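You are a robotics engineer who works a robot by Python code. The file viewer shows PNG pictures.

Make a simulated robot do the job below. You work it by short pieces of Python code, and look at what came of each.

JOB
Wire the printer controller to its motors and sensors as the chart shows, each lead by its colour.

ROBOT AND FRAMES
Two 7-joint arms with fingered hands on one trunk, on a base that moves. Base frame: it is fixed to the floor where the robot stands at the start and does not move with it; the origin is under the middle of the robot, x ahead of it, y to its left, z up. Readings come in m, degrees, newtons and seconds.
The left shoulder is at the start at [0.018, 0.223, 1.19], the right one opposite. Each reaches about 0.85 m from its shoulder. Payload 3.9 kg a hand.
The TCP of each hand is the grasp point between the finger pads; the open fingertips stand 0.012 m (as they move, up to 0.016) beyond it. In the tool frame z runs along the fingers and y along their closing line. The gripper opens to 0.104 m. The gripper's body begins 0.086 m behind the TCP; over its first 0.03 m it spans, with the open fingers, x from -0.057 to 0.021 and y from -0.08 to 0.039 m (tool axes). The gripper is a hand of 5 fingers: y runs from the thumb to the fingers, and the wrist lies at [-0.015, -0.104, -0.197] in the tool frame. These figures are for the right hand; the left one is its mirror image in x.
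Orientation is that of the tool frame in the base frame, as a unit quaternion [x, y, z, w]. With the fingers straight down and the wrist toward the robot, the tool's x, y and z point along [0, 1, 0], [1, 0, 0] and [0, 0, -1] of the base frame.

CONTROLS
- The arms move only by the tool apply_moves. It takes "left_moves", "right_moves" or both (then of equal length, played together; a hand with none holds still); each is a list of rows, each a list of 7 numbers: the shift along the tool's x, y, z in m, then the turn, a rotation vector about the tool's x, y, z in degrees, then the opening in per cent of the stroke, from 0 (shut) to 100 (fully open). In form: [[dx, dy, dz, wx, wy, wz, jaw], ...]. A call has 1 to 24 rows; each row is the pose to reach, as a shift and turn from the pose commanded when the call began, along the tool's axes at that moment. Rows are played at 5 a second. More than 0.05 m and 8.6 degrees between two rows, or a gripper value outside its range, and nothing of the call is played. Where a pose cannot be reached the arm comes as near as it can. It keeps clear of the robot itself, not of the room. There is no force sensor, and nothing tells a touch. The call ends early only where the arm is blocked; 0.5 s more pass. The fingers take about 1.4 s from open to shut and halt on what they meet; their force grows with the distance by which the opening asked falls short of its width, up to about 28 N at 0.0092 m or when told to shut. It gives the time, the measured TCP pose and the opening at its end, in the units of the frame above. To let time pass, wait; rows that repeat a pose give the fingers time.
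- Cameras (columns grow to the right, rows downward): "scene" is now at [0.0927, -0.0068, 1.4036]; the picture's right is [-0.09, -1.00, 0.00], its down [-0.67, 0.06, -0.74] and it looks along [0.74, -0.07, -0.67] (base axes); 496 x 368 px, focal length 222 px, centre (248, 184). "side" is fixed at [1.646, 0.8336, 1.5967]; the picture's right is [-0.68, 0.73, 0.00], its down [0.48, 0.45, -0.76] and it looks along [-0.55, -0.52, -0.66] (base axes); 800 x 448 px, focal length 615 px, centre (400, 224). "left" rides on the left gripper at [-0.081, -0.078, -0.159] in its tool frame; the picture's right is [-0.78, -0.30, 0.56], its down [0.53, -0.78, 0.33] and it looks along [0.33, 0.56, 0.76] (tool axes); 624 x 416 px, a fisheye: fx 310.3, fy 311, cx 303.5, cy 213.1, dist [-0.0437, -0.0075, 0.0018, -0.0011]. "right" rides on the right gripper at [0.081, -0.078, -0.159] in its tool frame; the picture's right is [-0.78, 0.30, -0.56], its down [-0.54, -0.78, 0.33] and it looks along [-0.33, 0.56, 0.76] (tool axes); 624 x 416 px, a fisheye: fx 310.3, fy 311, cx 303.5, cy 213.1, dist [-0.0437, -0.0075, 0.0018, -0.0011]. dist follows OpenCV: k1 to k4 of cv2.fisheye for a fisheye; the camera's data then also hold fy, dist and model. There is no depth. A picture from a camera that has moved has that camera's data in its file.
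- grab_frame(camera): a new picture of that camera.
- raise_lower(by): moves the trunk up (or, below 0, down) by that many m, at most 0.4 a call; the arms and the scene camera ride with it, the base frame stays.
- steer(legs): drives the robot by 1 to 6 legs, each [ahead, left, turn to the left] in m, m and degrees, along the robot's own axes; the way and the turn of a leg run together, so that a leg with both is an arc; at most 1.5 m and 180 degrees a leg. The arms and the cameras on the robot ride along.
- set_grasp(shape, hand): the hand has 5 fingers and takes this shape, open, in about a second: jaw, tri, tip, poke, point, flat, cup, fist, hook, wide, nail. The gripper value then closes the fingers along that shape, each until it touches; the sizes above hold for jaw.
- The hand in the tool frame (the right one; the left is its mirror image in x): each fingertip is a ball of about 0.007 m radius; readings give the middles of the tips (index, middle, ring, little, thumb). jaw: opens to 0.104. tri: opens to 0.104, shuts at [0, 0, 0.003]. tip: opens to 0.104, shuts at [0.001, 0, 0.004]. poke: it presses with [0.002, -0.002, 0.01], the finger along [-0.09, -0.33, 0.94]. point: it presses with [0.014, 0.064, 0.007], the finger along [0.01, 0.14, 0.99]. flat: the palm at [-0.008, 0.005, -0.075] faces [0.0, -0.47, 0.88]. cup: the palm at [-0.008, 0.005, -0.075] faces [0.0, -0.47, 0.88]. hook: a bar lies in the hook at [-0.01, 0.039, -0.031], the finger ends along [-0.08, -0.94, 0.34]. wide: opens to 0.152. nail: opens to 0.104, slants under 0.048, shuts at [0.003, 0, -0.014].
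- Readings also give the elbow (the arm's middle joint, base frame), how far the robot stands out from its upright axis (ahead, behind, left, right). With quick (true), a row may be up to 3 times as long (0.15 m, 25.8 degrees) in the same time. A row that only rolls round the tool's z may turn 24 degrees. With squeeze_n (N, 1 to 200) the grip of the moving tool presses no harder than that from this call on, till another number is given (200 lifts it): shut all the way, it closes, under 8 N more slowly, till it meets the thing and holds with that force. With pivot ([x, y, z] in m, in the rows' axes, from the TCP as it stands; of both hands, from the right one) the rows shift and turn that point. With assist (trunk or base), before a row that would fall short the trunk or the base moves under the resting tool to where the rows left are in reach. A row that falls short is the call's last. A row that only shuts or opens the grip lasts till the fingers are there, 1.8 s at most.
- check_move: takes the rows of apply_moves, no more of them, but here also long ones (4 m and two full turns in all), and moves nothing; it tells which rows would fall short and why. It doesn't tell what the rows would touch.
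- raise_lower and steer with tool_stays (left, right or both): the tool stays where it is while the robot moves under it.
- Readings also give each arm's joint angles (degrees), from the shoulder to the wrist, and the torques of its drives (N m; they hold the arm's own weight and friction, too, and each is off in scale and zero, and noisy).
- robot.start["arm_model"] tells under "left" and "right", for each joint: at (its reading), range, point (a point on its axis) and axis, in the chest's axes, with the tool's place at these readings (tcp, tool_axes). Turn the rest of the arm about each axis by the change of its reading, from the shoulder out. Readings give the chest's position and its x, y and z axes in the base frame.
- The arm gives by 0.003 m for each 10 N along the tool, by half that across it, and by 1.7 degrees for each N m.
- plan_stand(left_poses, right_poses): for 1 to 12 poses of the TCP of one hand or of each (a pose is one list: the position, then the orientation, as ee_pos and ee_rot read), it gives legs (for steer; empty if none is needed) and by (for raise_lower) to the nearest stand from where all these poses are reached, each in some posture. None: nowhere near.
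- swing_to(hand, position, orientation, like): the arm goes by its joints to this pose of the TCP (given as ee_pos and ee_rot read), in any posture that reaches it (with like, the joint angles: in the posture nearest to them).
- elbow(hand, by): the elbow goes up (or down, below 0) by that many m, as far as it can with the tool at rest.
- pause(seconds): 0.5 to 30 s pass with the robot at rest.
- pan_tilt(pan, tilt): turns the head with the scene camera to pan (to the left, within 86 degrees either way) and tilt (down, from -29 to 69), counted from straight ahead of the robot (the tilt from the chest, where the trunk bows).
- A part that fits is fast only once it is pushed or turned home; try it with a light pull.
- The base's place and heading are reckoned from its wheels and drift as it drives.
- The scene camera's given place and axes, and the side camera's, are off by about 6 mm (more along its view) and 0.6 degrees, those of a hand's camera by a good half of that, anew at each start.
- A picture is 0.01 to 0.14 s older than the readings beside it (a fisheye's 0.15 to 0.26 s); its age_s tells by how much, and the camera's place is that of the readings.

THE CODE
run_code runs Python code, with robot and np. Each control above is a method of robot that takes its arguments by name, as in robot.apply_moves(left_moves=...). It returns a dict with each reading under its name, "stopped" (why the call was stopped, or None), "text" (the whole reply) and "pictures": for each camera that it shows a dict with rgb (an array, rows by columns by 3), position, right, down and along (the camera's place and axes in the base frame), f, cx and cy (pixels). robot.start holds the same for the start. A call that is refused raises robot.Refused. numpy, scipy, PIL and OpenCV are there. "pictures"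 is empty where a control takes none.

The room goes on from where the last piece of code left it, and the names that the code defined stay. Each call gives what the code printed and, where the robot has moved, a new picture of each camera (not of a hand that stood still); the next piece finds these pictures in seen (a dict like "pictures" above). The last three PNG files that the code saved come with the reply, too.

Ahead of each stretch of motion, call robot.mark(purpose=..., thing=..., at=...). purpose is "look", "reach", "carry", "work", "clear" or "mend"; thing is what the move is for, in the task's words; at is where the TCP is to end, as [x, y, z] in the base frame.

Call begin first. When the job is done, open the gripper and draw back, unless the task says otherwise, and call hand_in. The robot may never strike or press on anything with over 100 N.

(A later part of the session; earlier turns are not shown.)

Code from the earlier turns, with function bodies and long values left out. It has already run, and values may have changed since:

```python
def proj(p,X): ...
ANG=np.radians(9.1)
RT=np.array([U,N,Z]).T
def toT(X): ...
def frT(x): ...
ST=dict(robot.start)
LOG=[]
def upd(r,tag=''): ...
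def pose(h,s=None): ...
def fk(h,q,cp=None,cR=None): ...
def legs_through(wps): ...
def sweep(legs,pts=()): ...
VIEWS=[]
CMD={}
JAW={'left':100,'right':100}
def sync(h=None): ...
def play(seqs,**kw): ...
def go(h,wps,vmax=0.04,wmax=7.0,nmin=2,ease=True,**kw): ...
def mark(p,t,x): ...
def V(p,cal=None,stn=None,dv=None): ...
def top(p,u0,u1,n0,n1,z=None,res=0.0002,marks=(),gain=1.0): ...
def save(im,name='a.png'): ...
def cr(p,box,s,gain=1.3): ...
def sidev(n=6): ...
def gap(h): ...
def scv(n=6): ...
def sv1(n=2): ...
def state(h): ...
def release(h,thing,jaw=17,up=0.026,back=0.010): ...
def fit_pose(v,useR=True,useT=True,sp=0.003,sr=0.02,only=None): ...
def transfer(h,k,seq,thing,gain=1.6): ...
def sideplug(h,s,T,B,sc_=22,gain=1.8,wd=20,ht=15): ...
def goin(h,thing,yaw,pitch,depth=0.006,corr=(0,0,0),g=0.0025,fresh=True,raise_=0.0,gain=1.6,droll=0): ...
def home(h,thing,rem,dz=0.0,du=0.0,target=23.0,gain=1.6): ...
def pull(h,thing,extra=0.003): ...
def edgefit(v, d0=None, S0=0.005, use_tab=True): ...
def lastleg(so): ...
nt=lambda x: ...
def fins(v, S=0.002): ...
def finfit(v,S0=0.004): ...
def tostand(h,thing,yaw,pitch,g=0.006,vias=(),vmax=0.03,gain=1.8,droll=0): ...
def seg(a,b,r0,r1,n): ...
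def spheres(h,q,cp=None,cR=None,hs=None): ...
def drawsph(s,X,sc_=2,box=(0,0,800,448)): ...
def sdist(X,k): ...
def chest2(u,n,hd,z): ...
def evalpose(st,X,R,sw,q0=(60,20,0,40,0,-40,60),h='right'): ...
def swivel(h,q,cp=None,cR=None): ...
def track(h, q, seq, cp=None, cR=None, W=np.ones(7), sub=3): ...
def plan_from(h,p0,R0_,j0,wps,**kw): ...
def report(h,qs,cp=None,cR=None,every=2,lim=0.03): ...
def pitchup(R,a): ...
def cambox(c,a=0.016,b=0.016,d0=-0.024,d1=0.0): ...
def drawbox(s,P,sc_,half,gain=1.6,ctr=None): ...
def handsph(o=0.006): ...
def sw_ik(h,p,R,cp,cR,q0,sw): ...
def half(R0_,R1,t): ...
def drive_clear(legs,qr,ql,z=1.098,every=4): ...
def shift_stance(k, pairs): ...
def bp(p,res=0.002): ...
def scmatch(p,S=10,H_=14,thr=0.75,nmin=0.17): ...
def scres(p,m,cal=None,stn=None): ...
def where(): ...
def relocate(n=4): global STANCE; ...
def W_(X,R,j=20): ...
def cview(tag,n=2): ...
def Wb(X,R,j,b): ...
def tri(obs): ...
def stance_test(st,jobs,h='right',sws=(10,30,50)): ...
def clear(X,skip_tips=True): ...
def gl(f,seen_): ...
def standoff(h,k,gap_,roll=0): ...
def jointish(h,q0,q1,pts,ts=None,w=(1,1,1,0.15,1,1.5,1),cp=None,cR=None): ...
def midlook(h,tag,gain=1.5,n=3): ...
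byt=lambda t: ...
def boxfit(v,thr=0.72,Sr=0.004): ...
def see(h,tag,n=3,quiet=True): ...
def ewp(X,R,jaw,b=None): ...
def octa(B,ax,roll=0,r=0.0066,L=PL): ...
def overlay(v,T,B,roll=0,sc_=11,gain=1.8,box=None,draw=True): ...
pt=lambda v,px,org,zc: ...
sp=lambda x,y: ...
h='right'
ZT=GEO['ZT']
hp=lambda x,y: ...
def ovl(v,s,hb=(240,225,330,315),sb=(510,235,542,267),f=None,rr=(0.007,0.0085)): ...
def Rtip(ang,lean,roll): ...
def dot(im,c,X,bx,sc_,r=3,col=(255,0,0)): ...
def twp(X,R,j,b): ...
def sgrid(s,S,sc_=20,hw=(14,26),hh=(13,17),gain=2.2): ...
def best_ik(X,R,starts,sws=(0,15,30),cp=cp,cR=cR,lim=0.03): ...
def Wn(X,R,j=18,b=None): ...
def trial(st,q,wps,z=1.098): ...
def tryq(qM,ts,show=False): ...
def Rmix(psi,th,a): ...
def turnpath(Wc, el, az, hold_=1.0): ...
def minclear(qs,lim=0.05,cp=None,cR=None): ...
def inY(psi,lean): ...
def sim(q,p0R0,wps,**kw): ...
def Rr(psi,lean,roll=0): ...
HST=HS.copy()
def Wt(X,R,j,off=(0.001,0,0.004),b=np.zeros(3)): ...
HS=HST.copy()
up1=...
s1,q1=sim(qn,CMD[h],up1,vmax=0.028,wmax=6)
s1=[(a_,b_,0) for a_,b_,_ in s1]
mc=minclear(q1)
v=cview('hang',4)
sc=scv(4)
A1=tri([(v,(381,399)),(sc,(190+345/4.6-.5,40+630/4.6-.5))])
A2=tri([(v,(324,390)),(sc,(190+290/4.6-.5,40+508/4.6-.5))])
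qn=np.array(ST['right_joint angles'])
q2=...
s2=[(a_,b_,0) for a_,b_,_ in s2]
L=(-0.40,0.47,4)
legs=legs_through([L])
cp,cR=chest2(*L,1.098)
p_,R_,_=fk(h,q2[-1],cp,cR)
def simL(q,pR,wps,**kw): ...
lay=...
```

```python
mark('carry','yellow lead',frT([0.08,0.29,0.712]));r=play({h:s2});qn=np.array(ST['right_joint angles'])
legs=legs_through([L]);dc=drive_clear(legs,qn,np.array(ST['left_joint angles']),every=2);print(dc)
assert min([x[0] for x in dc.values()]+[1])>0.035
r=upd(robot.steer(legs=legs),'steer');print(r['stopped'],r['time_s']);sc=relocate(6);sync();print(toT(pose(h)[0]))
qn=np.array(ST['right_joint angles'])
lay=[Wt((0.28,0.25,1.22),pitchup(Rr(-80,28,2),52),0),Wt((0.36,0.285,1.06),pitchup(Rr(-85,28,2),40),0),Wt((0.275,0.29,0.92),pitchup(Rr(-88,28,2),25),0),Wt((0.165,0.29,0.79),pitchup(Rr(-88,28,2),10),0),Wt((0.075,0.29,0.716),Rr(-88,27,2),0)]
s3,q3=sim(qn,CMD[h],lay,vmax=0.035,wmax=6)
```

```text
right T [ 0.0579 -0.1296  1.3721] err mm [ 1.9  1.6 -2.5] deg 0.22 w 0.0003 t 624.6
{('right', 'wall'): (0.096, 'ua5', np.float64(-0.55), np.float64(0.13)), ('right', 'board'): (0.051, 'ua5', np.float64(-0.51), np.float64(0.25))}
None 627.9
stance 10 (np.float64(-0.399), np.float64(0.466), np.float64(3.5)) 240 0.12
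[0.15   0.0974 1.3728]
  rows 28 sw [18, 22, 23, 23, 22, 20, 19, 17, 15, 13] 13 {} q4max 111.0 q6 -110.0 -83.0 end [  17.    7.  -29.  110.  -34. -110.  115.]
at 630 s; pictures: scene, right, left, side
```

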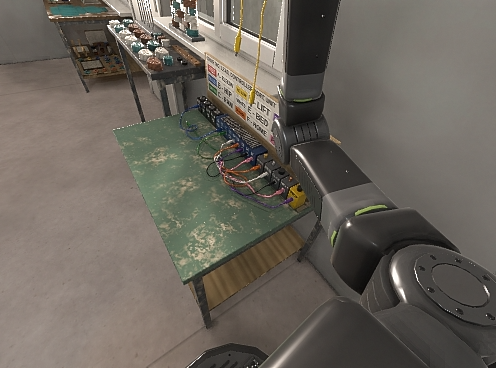

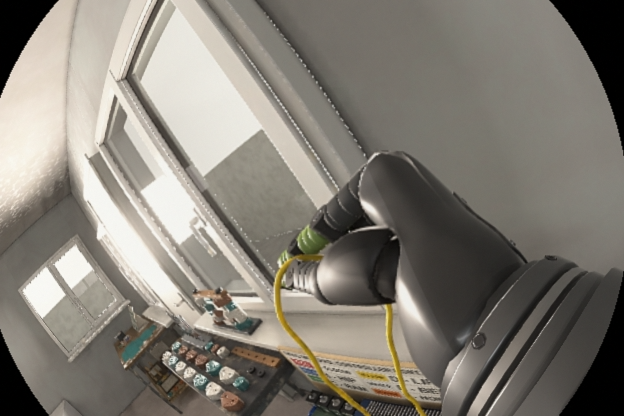

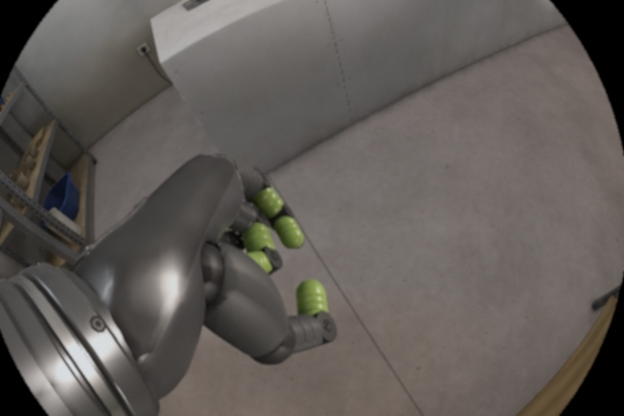

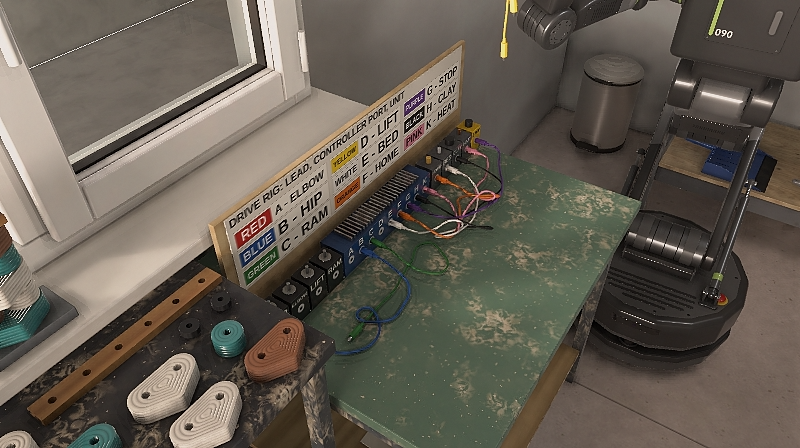

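```python
s3,q3=sim(qn,CMD[h],lay,vmax=0.042,wmax=6);s3=[(a_,b_,0) for a_,b_,_ in s3]
mark('carry','yellow lead',s3[-1][0]);r=play({h:s3});print(np.round(ST['right_joint angles']))
v=cview('ylaid',4);s=sidev(5);save(top(s,-0.05,0.5,0.1,0.43,z=ZT+0.005,res=0.0005,gain=1.4),'b.png');save(cr(v,(180,150,420,350),4,1.2),'a.png')
```

```text
rows 24 sw [18, 22, 23, 22, 21, 19, 17, 14] 13 {} q4max 111.0 q6 -110.0 -83.0 end [  17.    7.  -29.  110.  -34. -110.  115.]
 right T [0.0698 0.2911 0.7194] err mm [-2.5  1.3  0.3] deg 0.32 w 0.0003 t 636.0
[  20.   13.  -34.  110.  -27. -113.  121.]
at 636 s; pictures: scene, right, side, b.png, a.png
```

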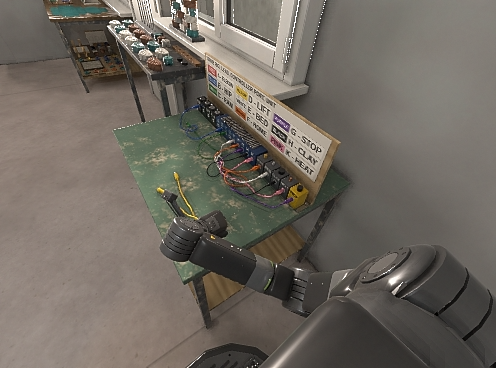

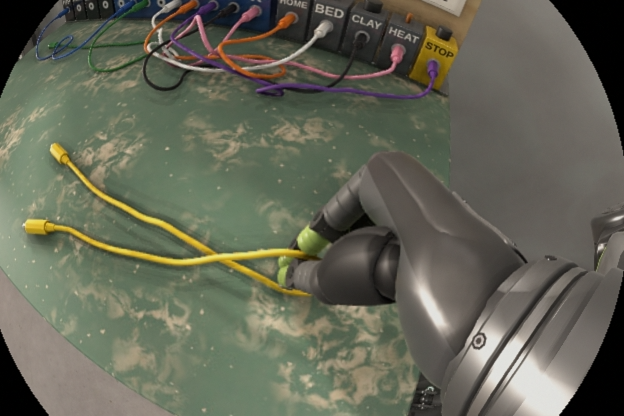

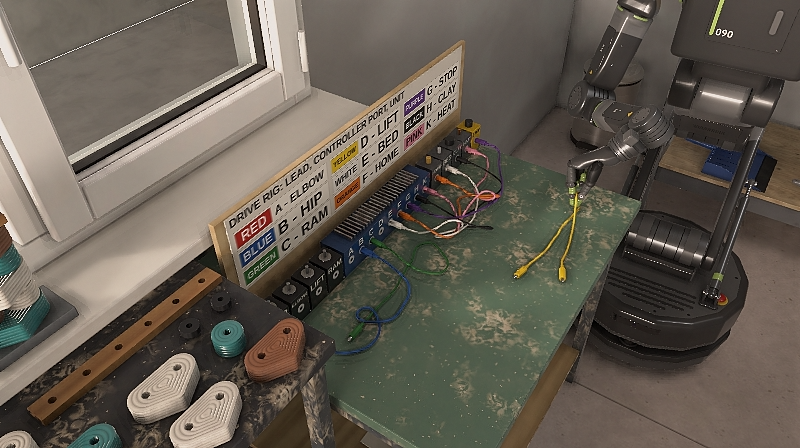

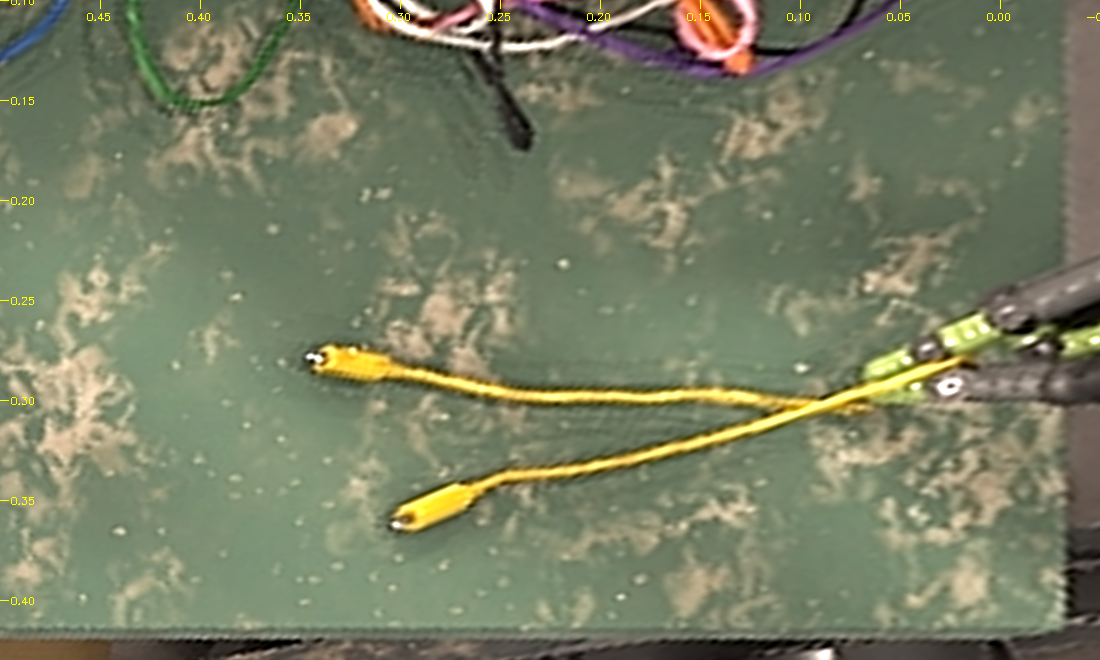

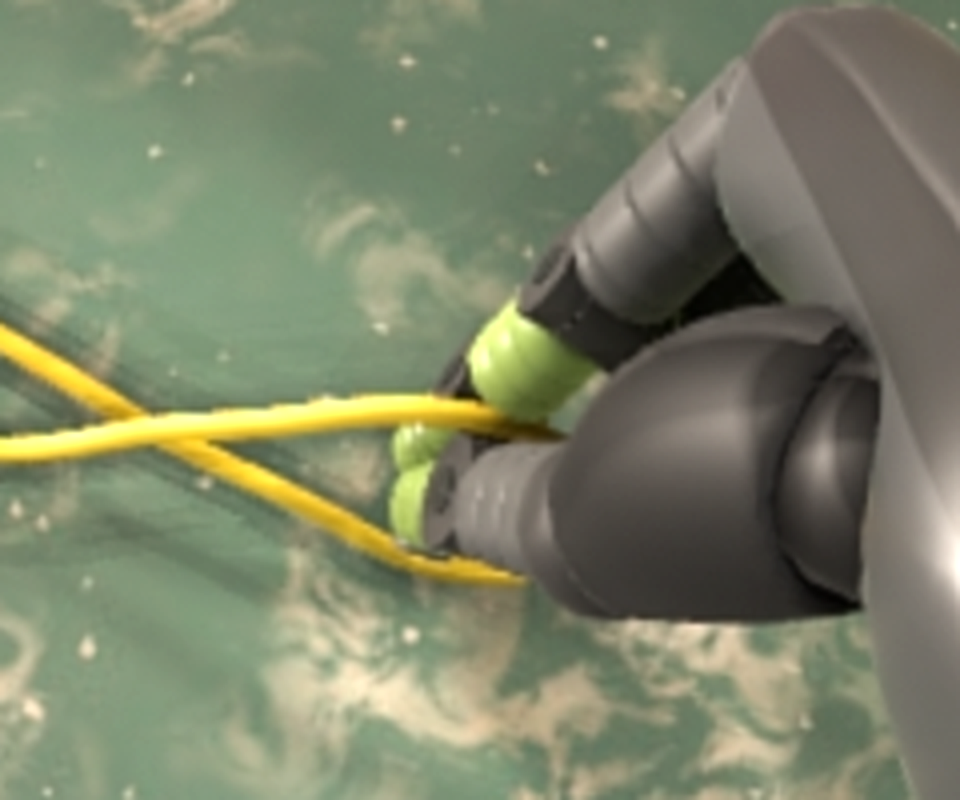

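```python
import inspect
h='right'
v=cview('yl');s=sv1(3);sc=scv(3)
save(cr(v,(0,0,624,416),2,1.2),'a.png');save(cr(s,(0,0,800,448),1.6,1.2),'b.png');save(cr(sc,(0,0,496,368),2.5,1.2),'c.png')
print(where(),toT(CMD[h][0]),JAW,ST['right_joint angles'],ST['right_fingertips'],proj(V(s),toT(CMD[h][0])))
```

```text
(np.float64(-0.399), np.float64(0.466), np.float64(3.5)) [0.0723 0.2898 0.7191] {'left': 22.0, 'right': 0} [19.9, 12.7, -33.8, 110.2, -27.2, -112.7, 121.4] [[0.0034, 0.0021, 0.004], [-0.0074, -0.0023, -0.0588], [-0.0249, -0.0053, -0.0656], [-0.0362, -0.0052, -0.0703], [-0.0023, -0.0066, 0.0038]] [573.0996 201.1648]
at 636 s; pictures: a.png, b.png, c.png
```

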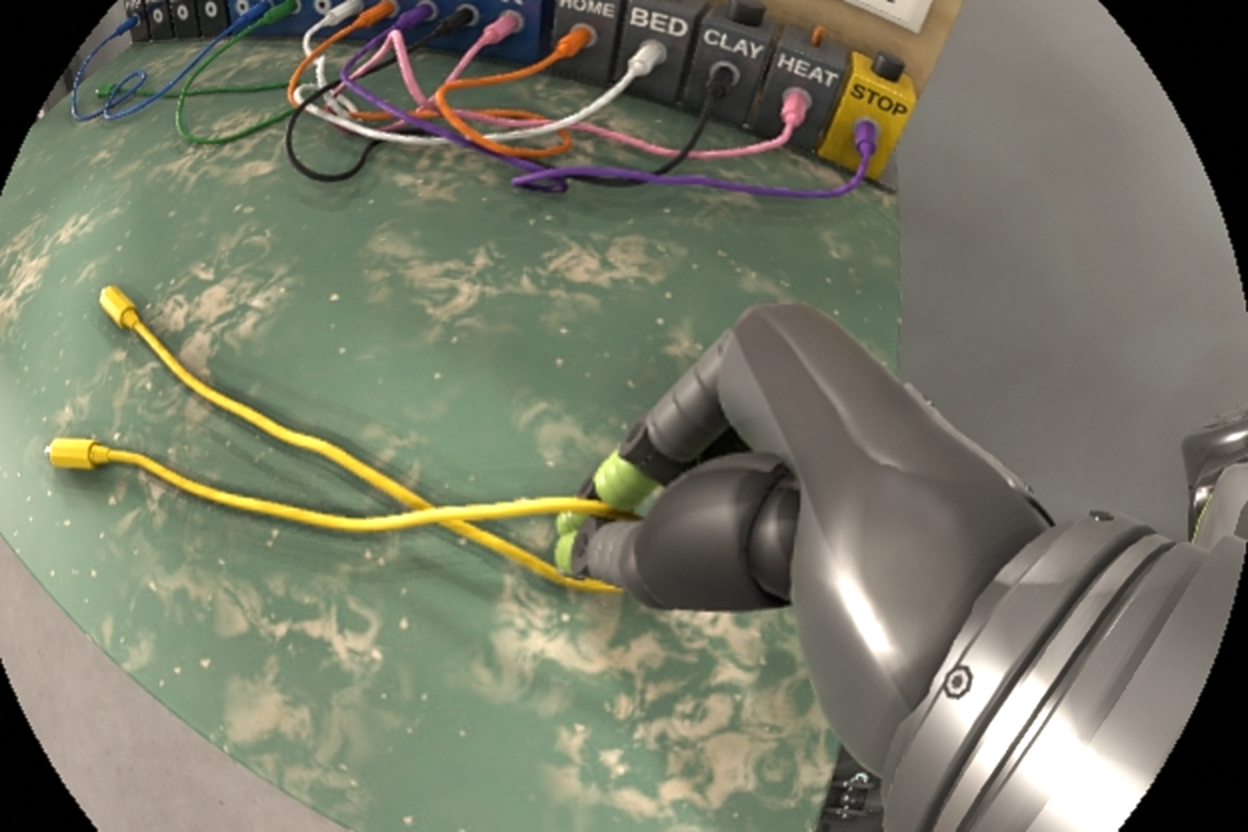

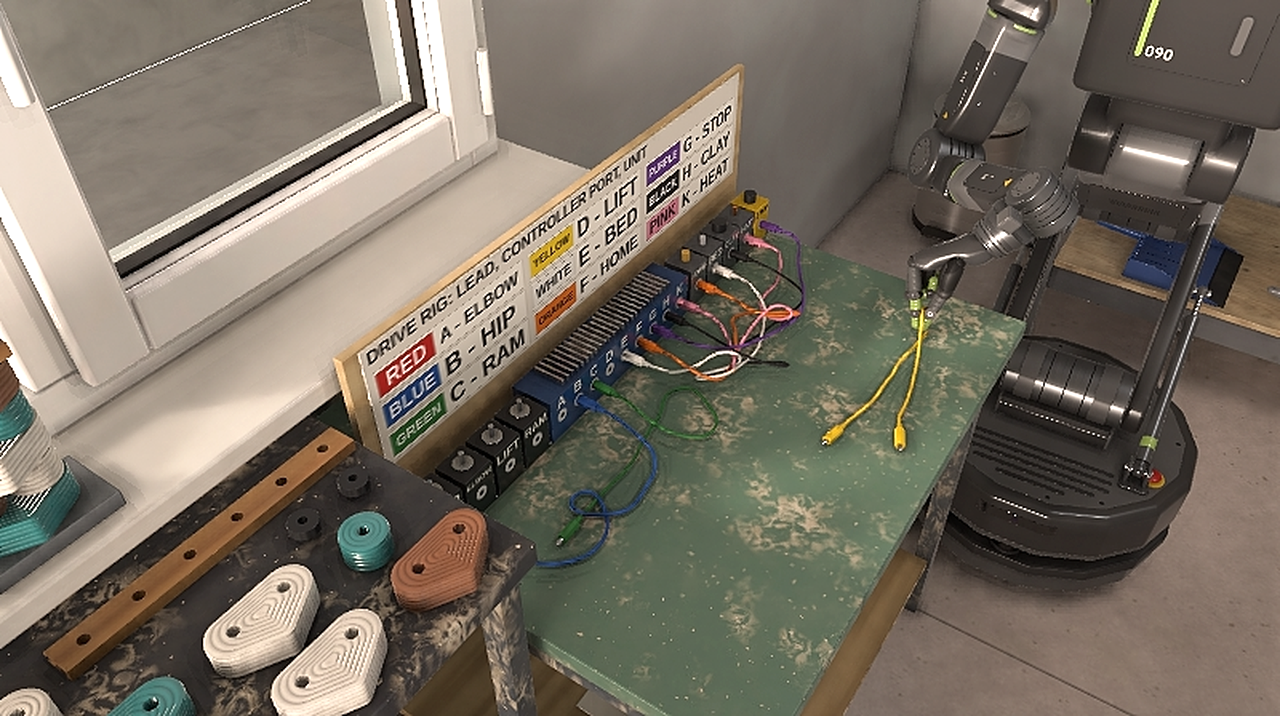

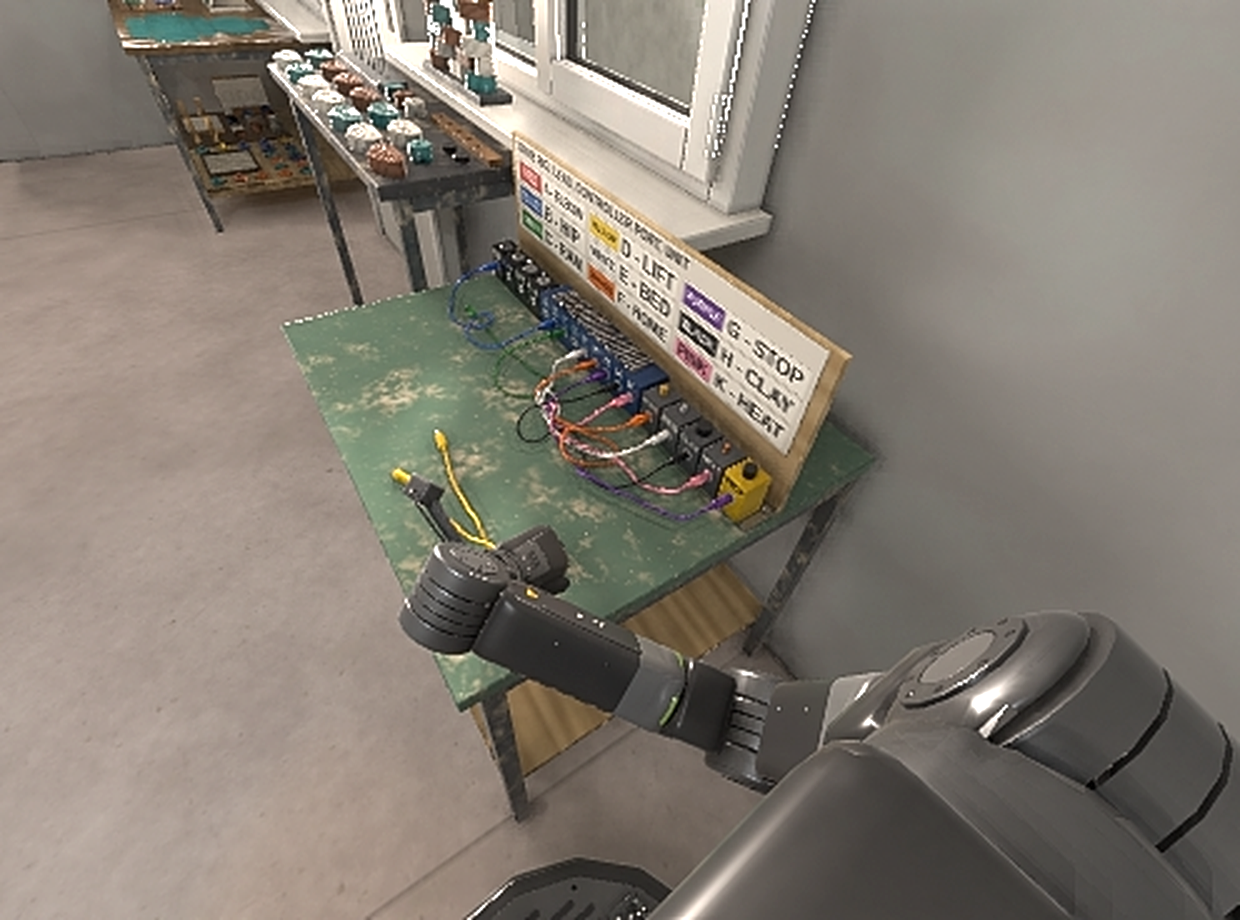

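```python
p,R=CMD[h]
mark('clear','yellow lead',p+np.array([0,0,0.08]))
go(h,[(p+RT@np.array([0,0,0.002]),R,36)],nmin=3)
v=cview('yl2');s=sv1(3)
save(cr(v,(150,130,450,370),3.5,1.3),'a.png');save(cr(s,(500,130,660,300),6,1.3),'b.png');print(gap(h))
```

```text
right T [0.0705 0.2891 0.7202] err mm [-1.8 -0.7 -0.9] deg 0.32 w 0.0372 t 638.0
0.0518
at 638 s; pictures: scene, right, side, a.png, b.png
```

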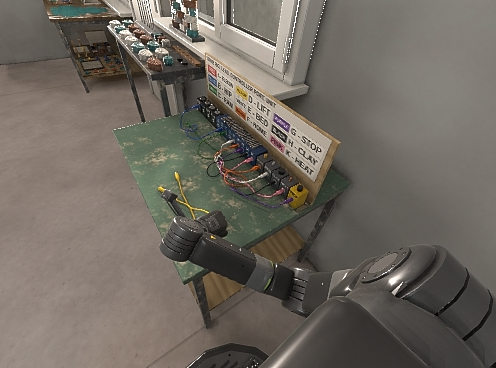

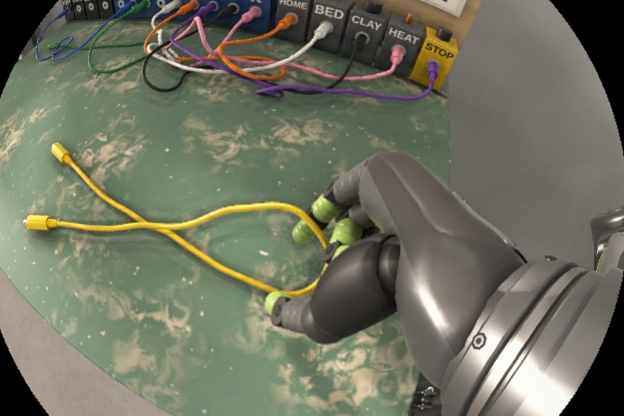

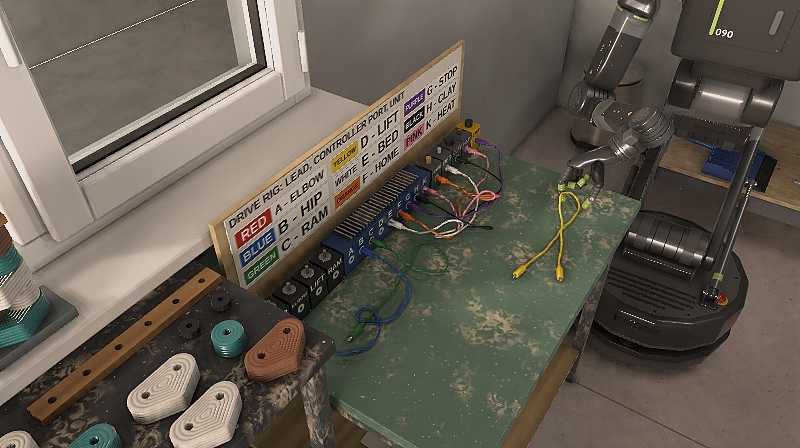

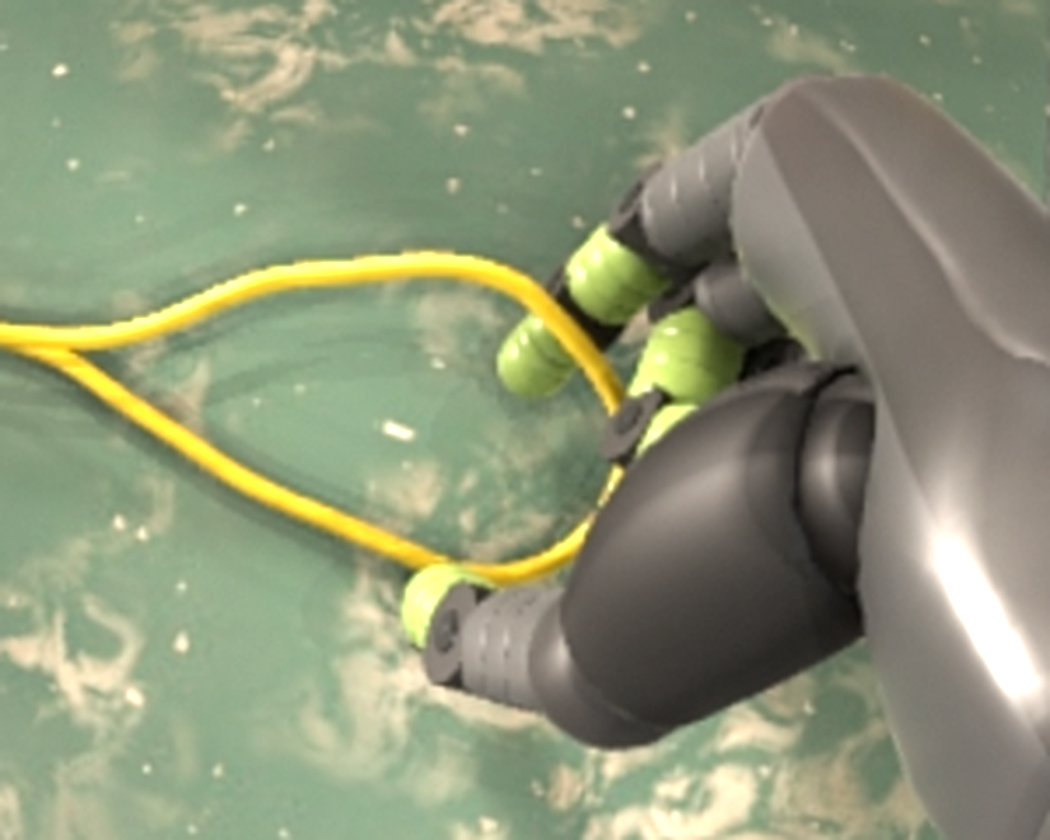

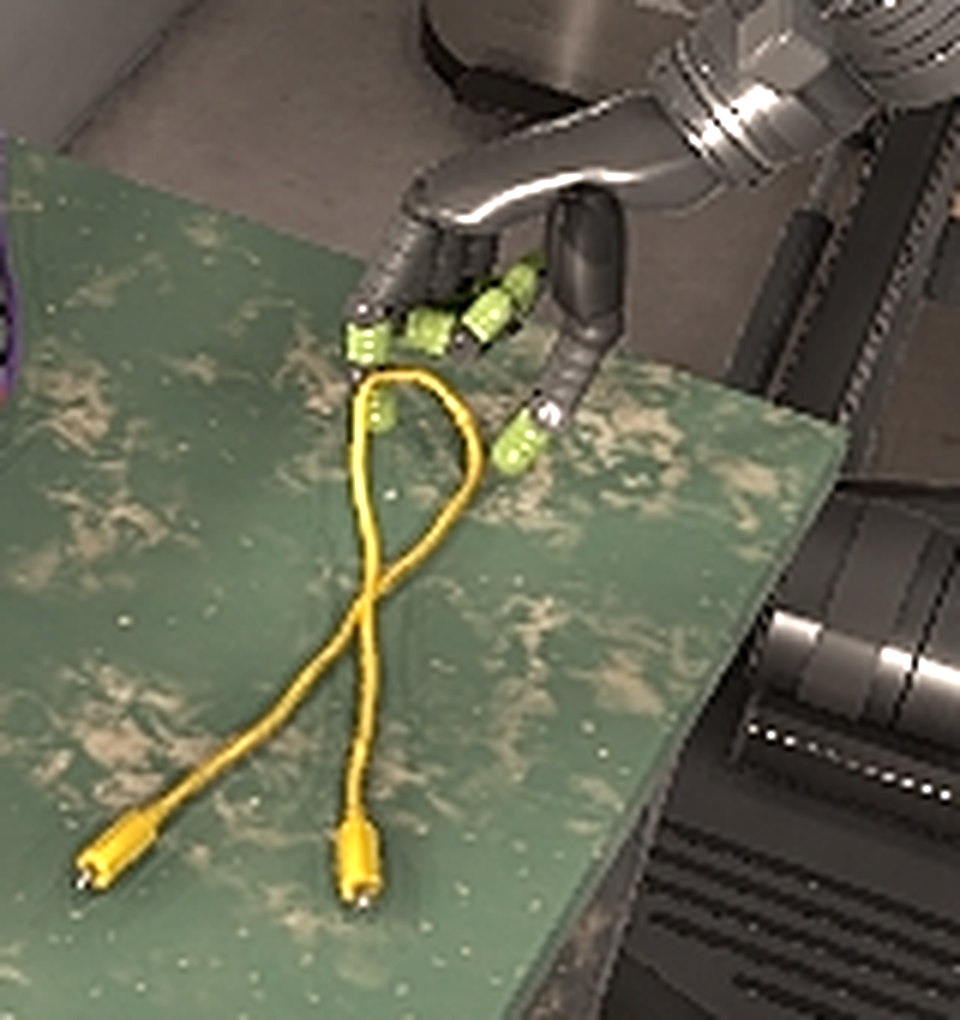

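```python
p,R=CMD[h]
go(h,[(p+RT@np.array([0,0,0.002]),R,70),(p+RT@np.array([0.0,0,0.014]),R,95)],nmin=6)
v=cview('yl3');s=sv1(3)
save(cr(v,(0,100,450,370),2.5,1.3),'a.png');save(cr(s,(500,130,660,300),6,1.3),'b.png');print(gap(h))
```

```text
right T [0.0713 0.2911 0.7363] err mm [-1.   1.3  1.2] deg 0.24 w 0.0948 t 639.6
0.111
at 640 s; pictures: scene, right, side, a.png, b.png
```

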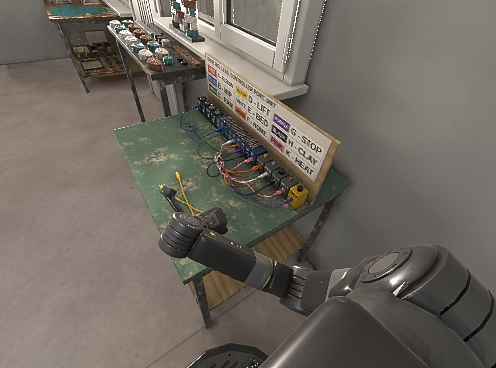

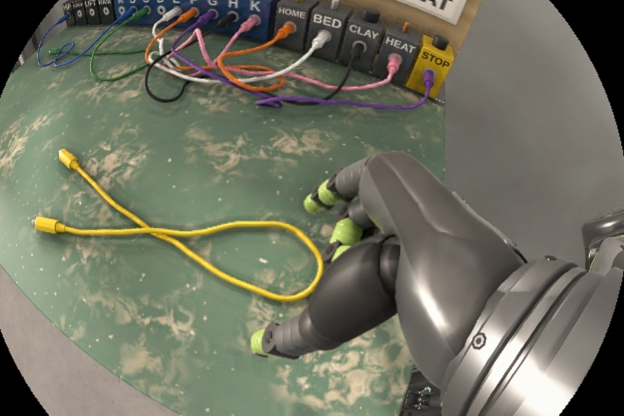

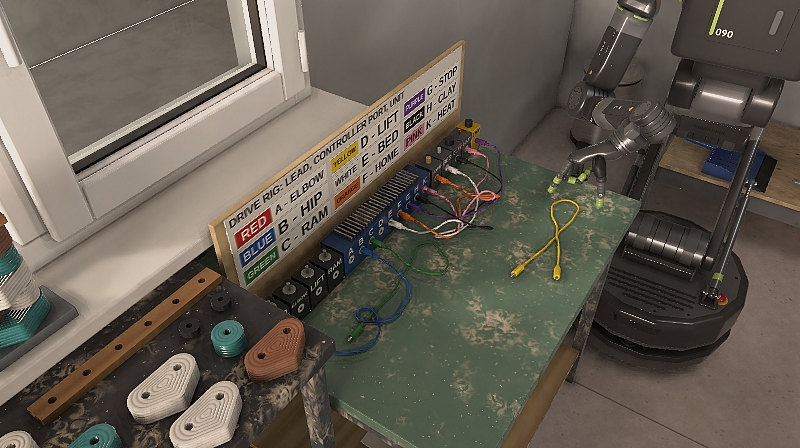

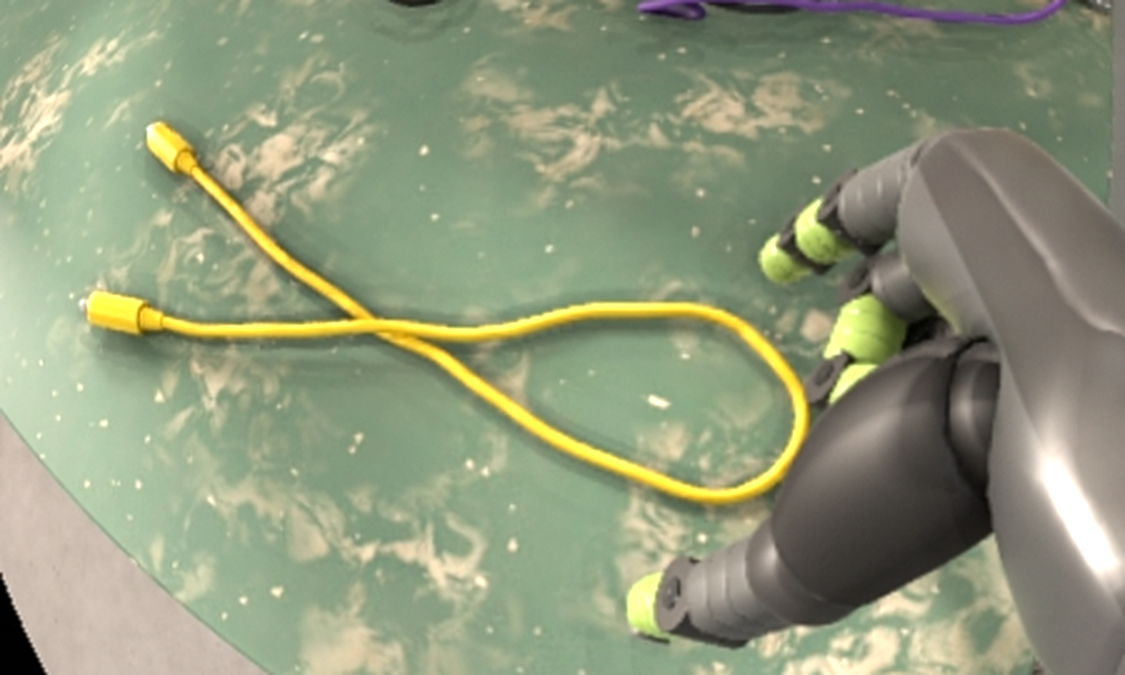

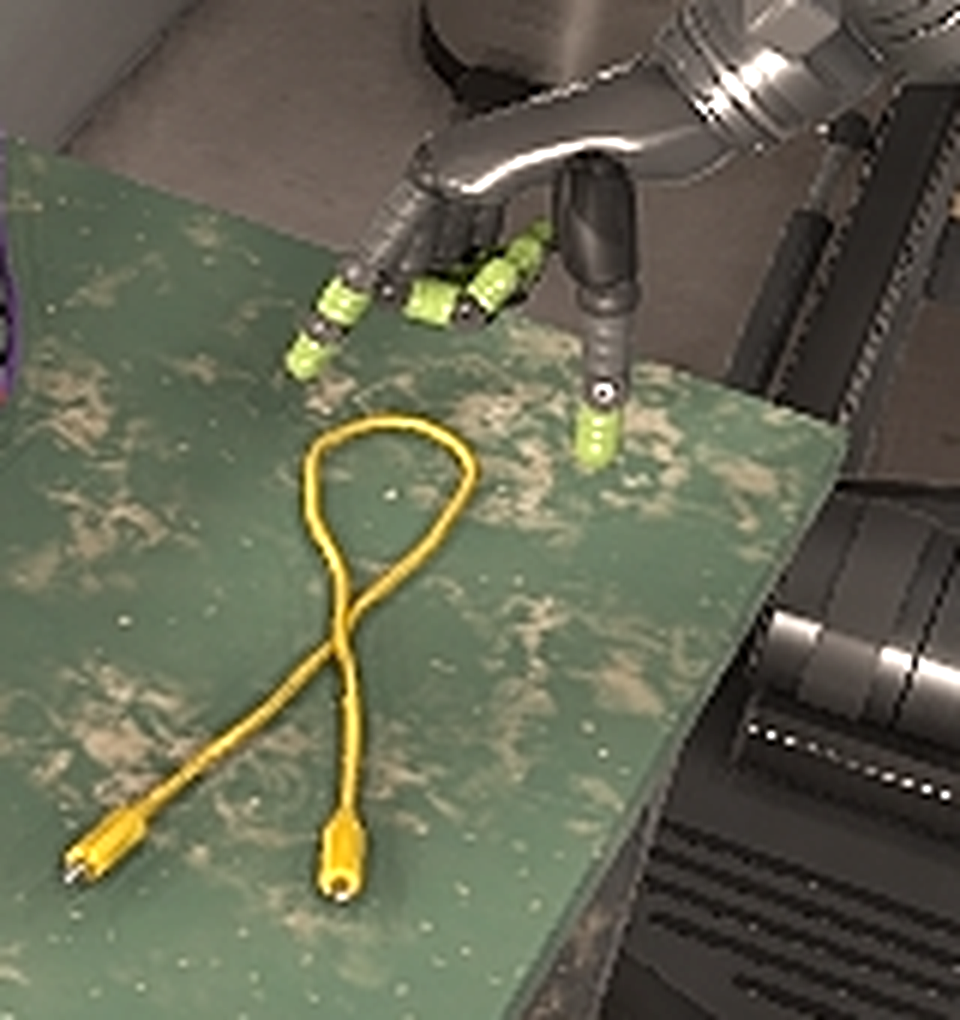

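```python
for v_ in VIEWS[-70:]:
    if v_['cam']=='right':
        st=v_['st'];print(v_['id'],v_['tag'],v_['stance'],st['time_s'],np.round(v_.get('cmd',[0,0,0]),3),np.round(st['right_joint angles']).astype(int),round(st['right_gripper_width'],4))
    else: print(v_['id'],v_['cam'],v_['tag'],v_['stance'])
```

```text
180 STOPmid 6 453.5 [0 0 0] [ 14  16  21 108 -22 -96  97] 0.0053
181 STOPmid2 6 453.5 [0.01  0.11  0.748] [ 14  16  21 108 -22 -96  97] 0.0053
182 STOPstand 6 455.8 [-0.001  0.033  0.732] [ 27  20  19  86 -22 -91  96] 0.0061
183 in 6 457.3 [-0.001  0.019  0.731] [ 31  20  19  81 -24 -91  98] 0.0061
184 STOPback 6 458.2 [-0.001  0.027  0.731] [ 30  20  19  83 -24 -91  98] 0.0058
185 Plaid 6 459.9 [0.007 0.116 0.698] [ 12  13  17 101 -31 -92 104] 0.0061
186 Plaid2 6 461.6 [0.007 0.116 0.696] [ 12  13  17 100 -31 -91 105] 0.02
187 ref 6 465.5 [0.008 0.121 0.69 ] [  25    8   18   86  -46 -105  124] 0.0091
188 STOPmid3 6 468.4 [0.004 0.096 0.731] [ 17  14  22 102 -23 -94  98] 0.0075
189 STOPmid4 6 468.4 [0.004 0.096 0.731] [ 17  14  22 102 -23 -94  98] 0.0075
190 STOPstand 6 470.4 [-0.001  0.033  0.729] [ 28  19  20  86 -22 -90  98] 0.008
191 in 6 471.7 [-0.002  0.025  0.729] [ 29  20  20  84 -22 -90  98] 0.008
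192 push 6 472.7 [-0.002  0.019  0.729] [ 30  20  20  82 -22 -89  98] 0.0084
193 tiphover 6 478.2 [-0.002  0.042  0.766] [ 24  19  17  94 -30 -90 103] 0.0363
194 tipdown 6 479.4 [-0.002  0.028  0.741] [ 24  18  17  88 -30 -86 105] 0.0247
195 tipref 6 481.3 [-0.003  0.027  0.74 ] [ 25  18  17  88 -30 -86 106] 0.0072
196 Gstand 6 485.3 [0.306 0.044 0.737] [  45    0  -18   62  -41 -100  139] 0.0078
197 Gstand2 6 485.3 [0.306 0.044 0.737] [  45    0  -18   62  -41 -100  139] 0.0078
198 cradle 6 485.3 [0.306 0.044 0.737] [  45    0  -18   62  -41 -100  139] 0.0078
199 laid 6 490.6 [0.257 0.272 0.728] [   2   11  -23  127  -35 -101  100] 0.0002
200 laid2 6 492.5 [0.257 0.272 0.715] [  0  11 -23 125 -35 -99 101] 0.0234
201 tipdown 6 494.7 [0.268 0.268 0.709] [ -4  33 -18 129  -2 -72  82] 0.0182
202 ref 6 495.7 [0.268 0.267 0.708] [ -2  34 -17 128   3 -73  82] 0.0049
203 tipdown 6 496.9 [0.266 0.264 0.71 ] [ -1  35 -16 128   9 -75  81] 0.0229
204 ref 6 498.5 [0.265 0.268 0.711] [ -2  35 -16 129   6 -73  81] 0.0053
205 mid 6 500.7 [0 0 0] [  16   20  -21  130  -13 -108   92] 0.0071
206 Gstand 6 504.1 [0.307 0.043 0.747] [  52    0  -14   57  -35 -105  128] 0.0051
207 Gstand 6 504.1 [0.307 0.043 0.747] [  52    0  -14   57  -35 -105  128] 0.0051
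208 in 6 505.5 [0.307 0.029 0.746] [  54   -1  -13   51  -36 -102  132] 0.0051
209 push 6 507.1 [0.307 0.012 0.745] [ 58  -1 -13  44 -35 -99 133] 0.004
210 popped 6 507.1 [0.307 0.012 0.745] [ 58  -1 -13  44 -35 -99 133] 0.004
211 regrip 6 508.4 [0.307 0.026 0.739] [ 50   0 -16  55 -39 -98 136] 0.0185
212 regrip2 6 509.8 [0.306 0.025 0.74 ] [ 50   0 -16  56 -39 -98 136] 0.0088
213 push 6 512.0 [0.306 0.003 0.74 ] [ 54   0 -15  49 -38 -96 137] 0.0076
214 pull 6 512.9 [0.306 0.018 0.741] [ 52   0 -15  53 -39 -97 136] 0.0071
215 hover 6 520.7 [0.334 0.249 0.72 ] [ 25  36 -21  95  75 -71 -10] 0.0234
216 ref 6 523.2 [0.34  0.246 0.691] [ 25  34 -22  90  74 -68 -14] 0.0089
217 STOPmid 6 530.6 [0.004 0.086 0.741] [ 18  20  18 100 -20 -98 104] 0.0059
218 STOPstand 6 531.9 [-0.001  0.038  0.731] [ 31  23  15  80 -19 -99 100] 0.0058
219 in 6 535.6 [-0.001  0.028  0.728] [ 32  23  15  78 -20 -97 101] 0.0073
220 push 6 537.7 [-0.     0.004  0.729] [ 36  24  14  72 -20 -94 101] 0.0068
221 pull 6 538.6 [-0.     0.018  0.729] [ 34  24  15  75 -20 -95 101] 0.0062
222 chanY 8 561.2 [ 0.33  -0.179  0.729] [ 24  17  16  86  30 -53 -81] 0.0189
223 chanY 8 561.2 [ 0.33  -0.179  0.729] [ 24  17  16  86  30 -53 -81] 0.0189
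224 ydown 8 563.6 [ 0.423 -0.156  0.696] [  45   21    8   48   47  -44 -104] 0.0192
225 yref 8 565.6 [ 0.423 -0.156  0.696] [  45   21    8   48   47  -44 -104] 0.0097
226 yout 8 568.9 [ 0.211 -0.182  0.757] [  5  12  21 116  24 -62 -72] 0.0083
227 yup 8 571.8 [ 0.202 -0.167  1.117] [ 47  23  14 137  16 -99 -55] 0.0082
228 yup 8 571.8 [ 0.202 -0.167  1.117] [ 47  23  14 137  16 -99 -55] 0.0082
229 yup2 8 576.7 [ 0.198 -0.162  1.369] [  94   27   -2  112   16 -108  -56] 0.0001
230 peek 8 580.8 [ 0.321 -0.064  1.19 ] [  96   23  -25   72   24 -110  -26] 0.0151
231 chan2 8 585.6 [ 0.272 -0.172  1.231] [  79   37  -12  108    5 -115   86] 0.0198
232 chan3 8 591.5 [ 0.214 -0.177  0.948] [  28   22    3  130  -18 -106   86] 0.0198
233 cordhover 8 594.6 [ 0.271 -0.186  0.719] [ 22  18   9  95  -5 -80  72] 0.0189
234 cordpinch 8 596.8 [ 0.279 -0.18   0.69 ] [ 21  18   7  90  -6 -71  71] 0.0037
235 drag1 8 598.8 [ 0.232 -0.205  0.691] [ 15  14  10  99 -15 -79  80] 0.0
236 drag1 8 598.8 [ 0.232 -0.205  0.691] [ 15  14  10  99 -15 -79  80] 0.0
237 drag2 8 601.4 [ 0.089 -0.193  0.692] [-12  13  11 126 -12 -79  81] 0.0
238 drag3 8 603.0 [ 0.039 -0.205  0.692] [-22  14  12 133 -13 -77  87] 0.0
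239 rel 8 606.9 [ 0.078 -0.188  0.745] [-11  18  15 134  -6 -91  84] 0.0443
240 loop 9 609.0 [-0.11  -0.17   0.747] [-11  18  15 134  -6 -91  84] 0.0443
241 loop2 9 611.9 [-0.076 -0.217  0.732] [   2   15    8  119  -32 -100   95] 0.0297
242 loop3 9 613.7 [-0.062 -0.228  0.684] [  1  14   8 110 -32 -91 101] 0.0297
243 loop4 9 614.4 [-0.063 -0.224  0.684] [  1  14   7 110 -32 -92 101] 0.0138
244 loop5 9 614.4 [-0.063 -0.224  0.684] [  1  14   7 110 -32 -92 101] 0.0138
245 hang 9 620.7 [ 0.051 -0.191  1.081] [  39   30   12  128   -8 -101   83] 0.0003
246 ylaid 10 636.0 [0.072 0.29  0.719] [  20   13  -34  110  -27 -113  121] 0.0003
247 yl 10 636.0 [0.072 0.29  0.719] [  20   13  -34  110  -27 -113  121] 0.0003
248 yl2 10 638.0 [0.072 0.29  0.721] [  20   13  -34  110  -27 -113  121] 0.0372
249 yl3 10 639.6 [0.072 0.29  0.735] [  21   12  -33  112  -27 -115  120] 0.0948
at 640 s; pictures: none, as the robot has not moved
```

```python
save(np.vstack([np.hstack([cr(VIEWS[i],(0,0,624,416),1.2,1.4) for i in r]) for r in((233,238),(239,241),(244,245))]),'a.png')
save(cr(VIEWS[245],(0,0,624,416),2.2,1.4),'b.png');save(cr(VIEWS[241],(0,0,624,416),2.2,1.4),'c.png')
for i,(t,r) in enumerate(LOG[-45:]):
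    if 'right_ee_pos' in r:
        b=r['robot x, y, heading'];p_,R_=pose('right',r);print(t,r['time_s'],toT([b[0],b[1],0])[:2].round(3),round(b[2]-np.degrees(ANG),1),toT(p_).round(3),np.round(r['right_joint angles']).astype(int),round(r['chest position'][2],3),r['right_gripper_width'])
```

```text
move 530.6 [0.263 0.751] -59.2 [0.023 0.096 0.741] [ 18  20  18 100 -20 -98 104] 1.101 0.0059
move 531.9 [0.263 0.751] -59.2 [0.022 0.049 0.732] [ 31  23  15  80 -19 -99 100] 1.101 0.0058
move 535.6 [0.263 0.751] -59.2 [0.022 0.039 0.73 ] [ 32  23  15  78 -20 -97 101] 1.101 0.0073
move 537.1 [0.263 0.752] -59.2 [0.023 0.025 0.73 ] [ 35  24  14  73 -20 -95 101] 1.101 0.0067
move 537.7 [0.263 0.752] -59.2 [0.023 0.023 0.729] [ 36  24  14  72 -20 -94 101] 1.101 0.0068
move 538.6 [0.263 0.751] -59.1 [0.024 0.026 0.729] [ 34  24  15  75 -20 -95 101] 1.101 0.0062
move 541.9 [0.263 0.751] -59.2 [0.095 0.137 1.014] [  7  50  27 138  18 -83  53] 1.1 0.0199
move 545.9 [0.263 0.751] -59.2 [0.182 0.125 1.158] [ 20  80  -1 137  -3 -52  11] 1.1 0.0199
elbow 547.8 [0.263 0.751] -59.2 [0.185 0.125 1.159] [ 33  24  18 136  20 -62 -61] 1.1 0.0199
steer 554.8 [-0.445  0.089] 15.4 [ 0.141 -0.155  1.16 ] [ 33  24  18 137  20 -62 -61] 1.101 0.0199
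elbow 555.8 [-0.445  0.089] 15.4 [ 0.142 -0.158  1.159] [ 36  19  20 137  21 -65 -68] 1.1 0.0199
steer 557.3 [-0.367  0.073] 15.5 [ 0.224 -0.164  1.158] [ 35  19  20 137  21 -64 -68] 1.099 0.0199
move 561.2 [-0.367  0.073] 15.5 [ 0.332 -0.181  0.73 ] [ 24  17  16  86  30 -53 -81] 1.1 0.0189
move 563.6 [-0.367  0.073] 15.5 [ 0.425 -0.158  0.7  ] [  45   21    8   48   47  -44 -104] 1.1 0.0192
move 564.6 [-0.367  0.073] 15.5 [ 0.426 -0.157  0.699] [  45   21    8   48   47  -44 -104] 1.1 0.0124
move 565.6 [-0.367  0.073] 15.5 [ 0.426 -0.157  0.7  ] [  45   21    8   48   47  -44 -104] 1.1 0.0097
move 568.9 [-0.367  0.073] 15.5 [ 0.212 -0.186  0.759] [  5  12  21 116  24 -62 -72] 1.1 0.0083
move 571.8 [-0.367  0.073] 15.5 [ 0.203 -0.171  1.117] [ 47  23  14 137  16 -99 -55] 1.101 0.0082
move 576.7 [-0.367  0.073] 15.5 [ 0.197 -0.164  1.37 ] [  94   27   -2  112   16 -108  -56] 1.1 0.0001
move 579.6 [-0.367  0.073] 15.5 [ 0.321 -0.067  1.192] [  93   13   -9   72    5 -113  -37] 1.101 0.0151
elbow 580.8 [-0.367  0.073] 15.5 [ 0.321 -0.067  1.192] [  96   23  -25   72   24 -110  -26] 1.1 0.0151
move 583.9 [-0.367  0.073] 15.5 [ 0.314 -0.08   1.245] [  96   24  -12   78   17 -115   59] 1.098 0.0151
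move 585.6 [-0.367  0.073] 15.5 [ 0.276 -0.173  1.231] [  79   37  -12  108    5 -115   86] 1.101 0.0198
move 587.8 [-0.367  0.073] 15.5 [ 0.27  -0.148  1.266] [  78   36  -14  114   -1 -108   91] 1.101 0.0198
elbow 588.7 [-0.367  0.073] 15.5 [ 0.27  -0.148  1.266] [  75   23   -4  114  -13 -106   77] 1.101 0.0198
move 591.5 [-0.367  0.073] 15.5 [ 0.217 -0.178  0.949] [  28   22    3  130  -18 -106   86] 1.101 0.0198
elbow 592.2 [-0.367  0.073] 15.5 [ 0.216 -0.178  0.949] [  28   17    6  130  -22 -104   80] 1.1 0.0198
move 594.6 [-0.367  0.073] 15.5 [ 0.273 -0.19   0.719] [ 22  18   9  95  -5 -80  72] 1.102 0.0189
move 596.8 [-0.367  0.073] 15.5 [ 0.284 -0.186  0.694] [ 21  18   7  90  -6 -71  71] 1.102 0.0037
move 598.8 [-0.367  0.073] 15.5 [ 0.239 -0.208  0.693] [ 15  14  10  99 -15 -79  80] 1.102 0.0
move 601.4 [-0.367  0.073] 15.5 [ 0.093 -0.197  0.693] [-12  13  11 126 -12 -79  81] 1.1 0.0
move 603.0 [-0.367  0.073] 15.5 [ 0.042 -0.208  0.693] [-22  14  12 133 -13 -77  87] 1.1 0.0
steer 604.5 [-0.367  0.091] 15.9 [ 0.042 -0.188  0.693] [-23  14  12 133 -13 -77  87] 1.101 0.0
move 606.9 [-0.367  0.091] 15.9 [ 0.084 -0.191  0.746] [-11  18  15 134  -6 -91  84] 1.1 0.0443
steer 609.0 [-0.554  0.113] 16.1 [-0.109 -0.174  0.747] [-11  18  15 134  -6 -91  84] 1.1 0.0443
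 609.9 [-0.554  0.113] 16.2 [-0.108 -0.173  0.744] [-11  18  15 134  -6 -91  84] 1.102 0.0972
move 611.9 [-0.554  0.113] 16.2 [-0.074 -0.221  0.731] [   2   15    8  119  -32 -100   95] 1.102 0.0297
move 613.7 [-0.554  0.113] 16.2 [-0.059 -0.231  0.682] [  1  14   8 110 -32 -91 101] 1.103 0.0297
move 614.4 [-0.554  0.113] 16.2 [-0.061 -0.23   0.683] [  1  14   7 110 -32 -92 101] 1.103 0.0138
move 620.7 [-0.554  0.113] 16.2 [ 0.054 -0.193  1.079] [  39   30   12  128   -8 -101   83] 1.101 0.0003
move 624.6 [-0.554  0.113] 16.2 [ 0.059 -0.134  1.372] [ 85  28  -7 111 -13 -98  80] 1.102 0.0003
steer 627.9 [-0.399  0.466] 3.5 [0.15  0.097 1.373] [ 85  28  -7 111 -13 -98  80] 1.101 0.0003
move 636.0 [-0.399  0.466] 3.5 [0.07  0.291 0.719] [  20   13  -34  110  -27 -113  121] 1.102 0.0003
move 638.0 [-0.399  0.466] 3.5 [0.07  0.289 0.72 ] [  20   13  -34  110  -27 -113  121] 1.102 0.0372
move 639.6 [-0.399  0.466] 3.5 [0.071 0.291 0.736] [  21   12  -33  112  -27 -115  120] 1.102 0.0948
at 640 s; pictures: a.png, b.png, c.png
```

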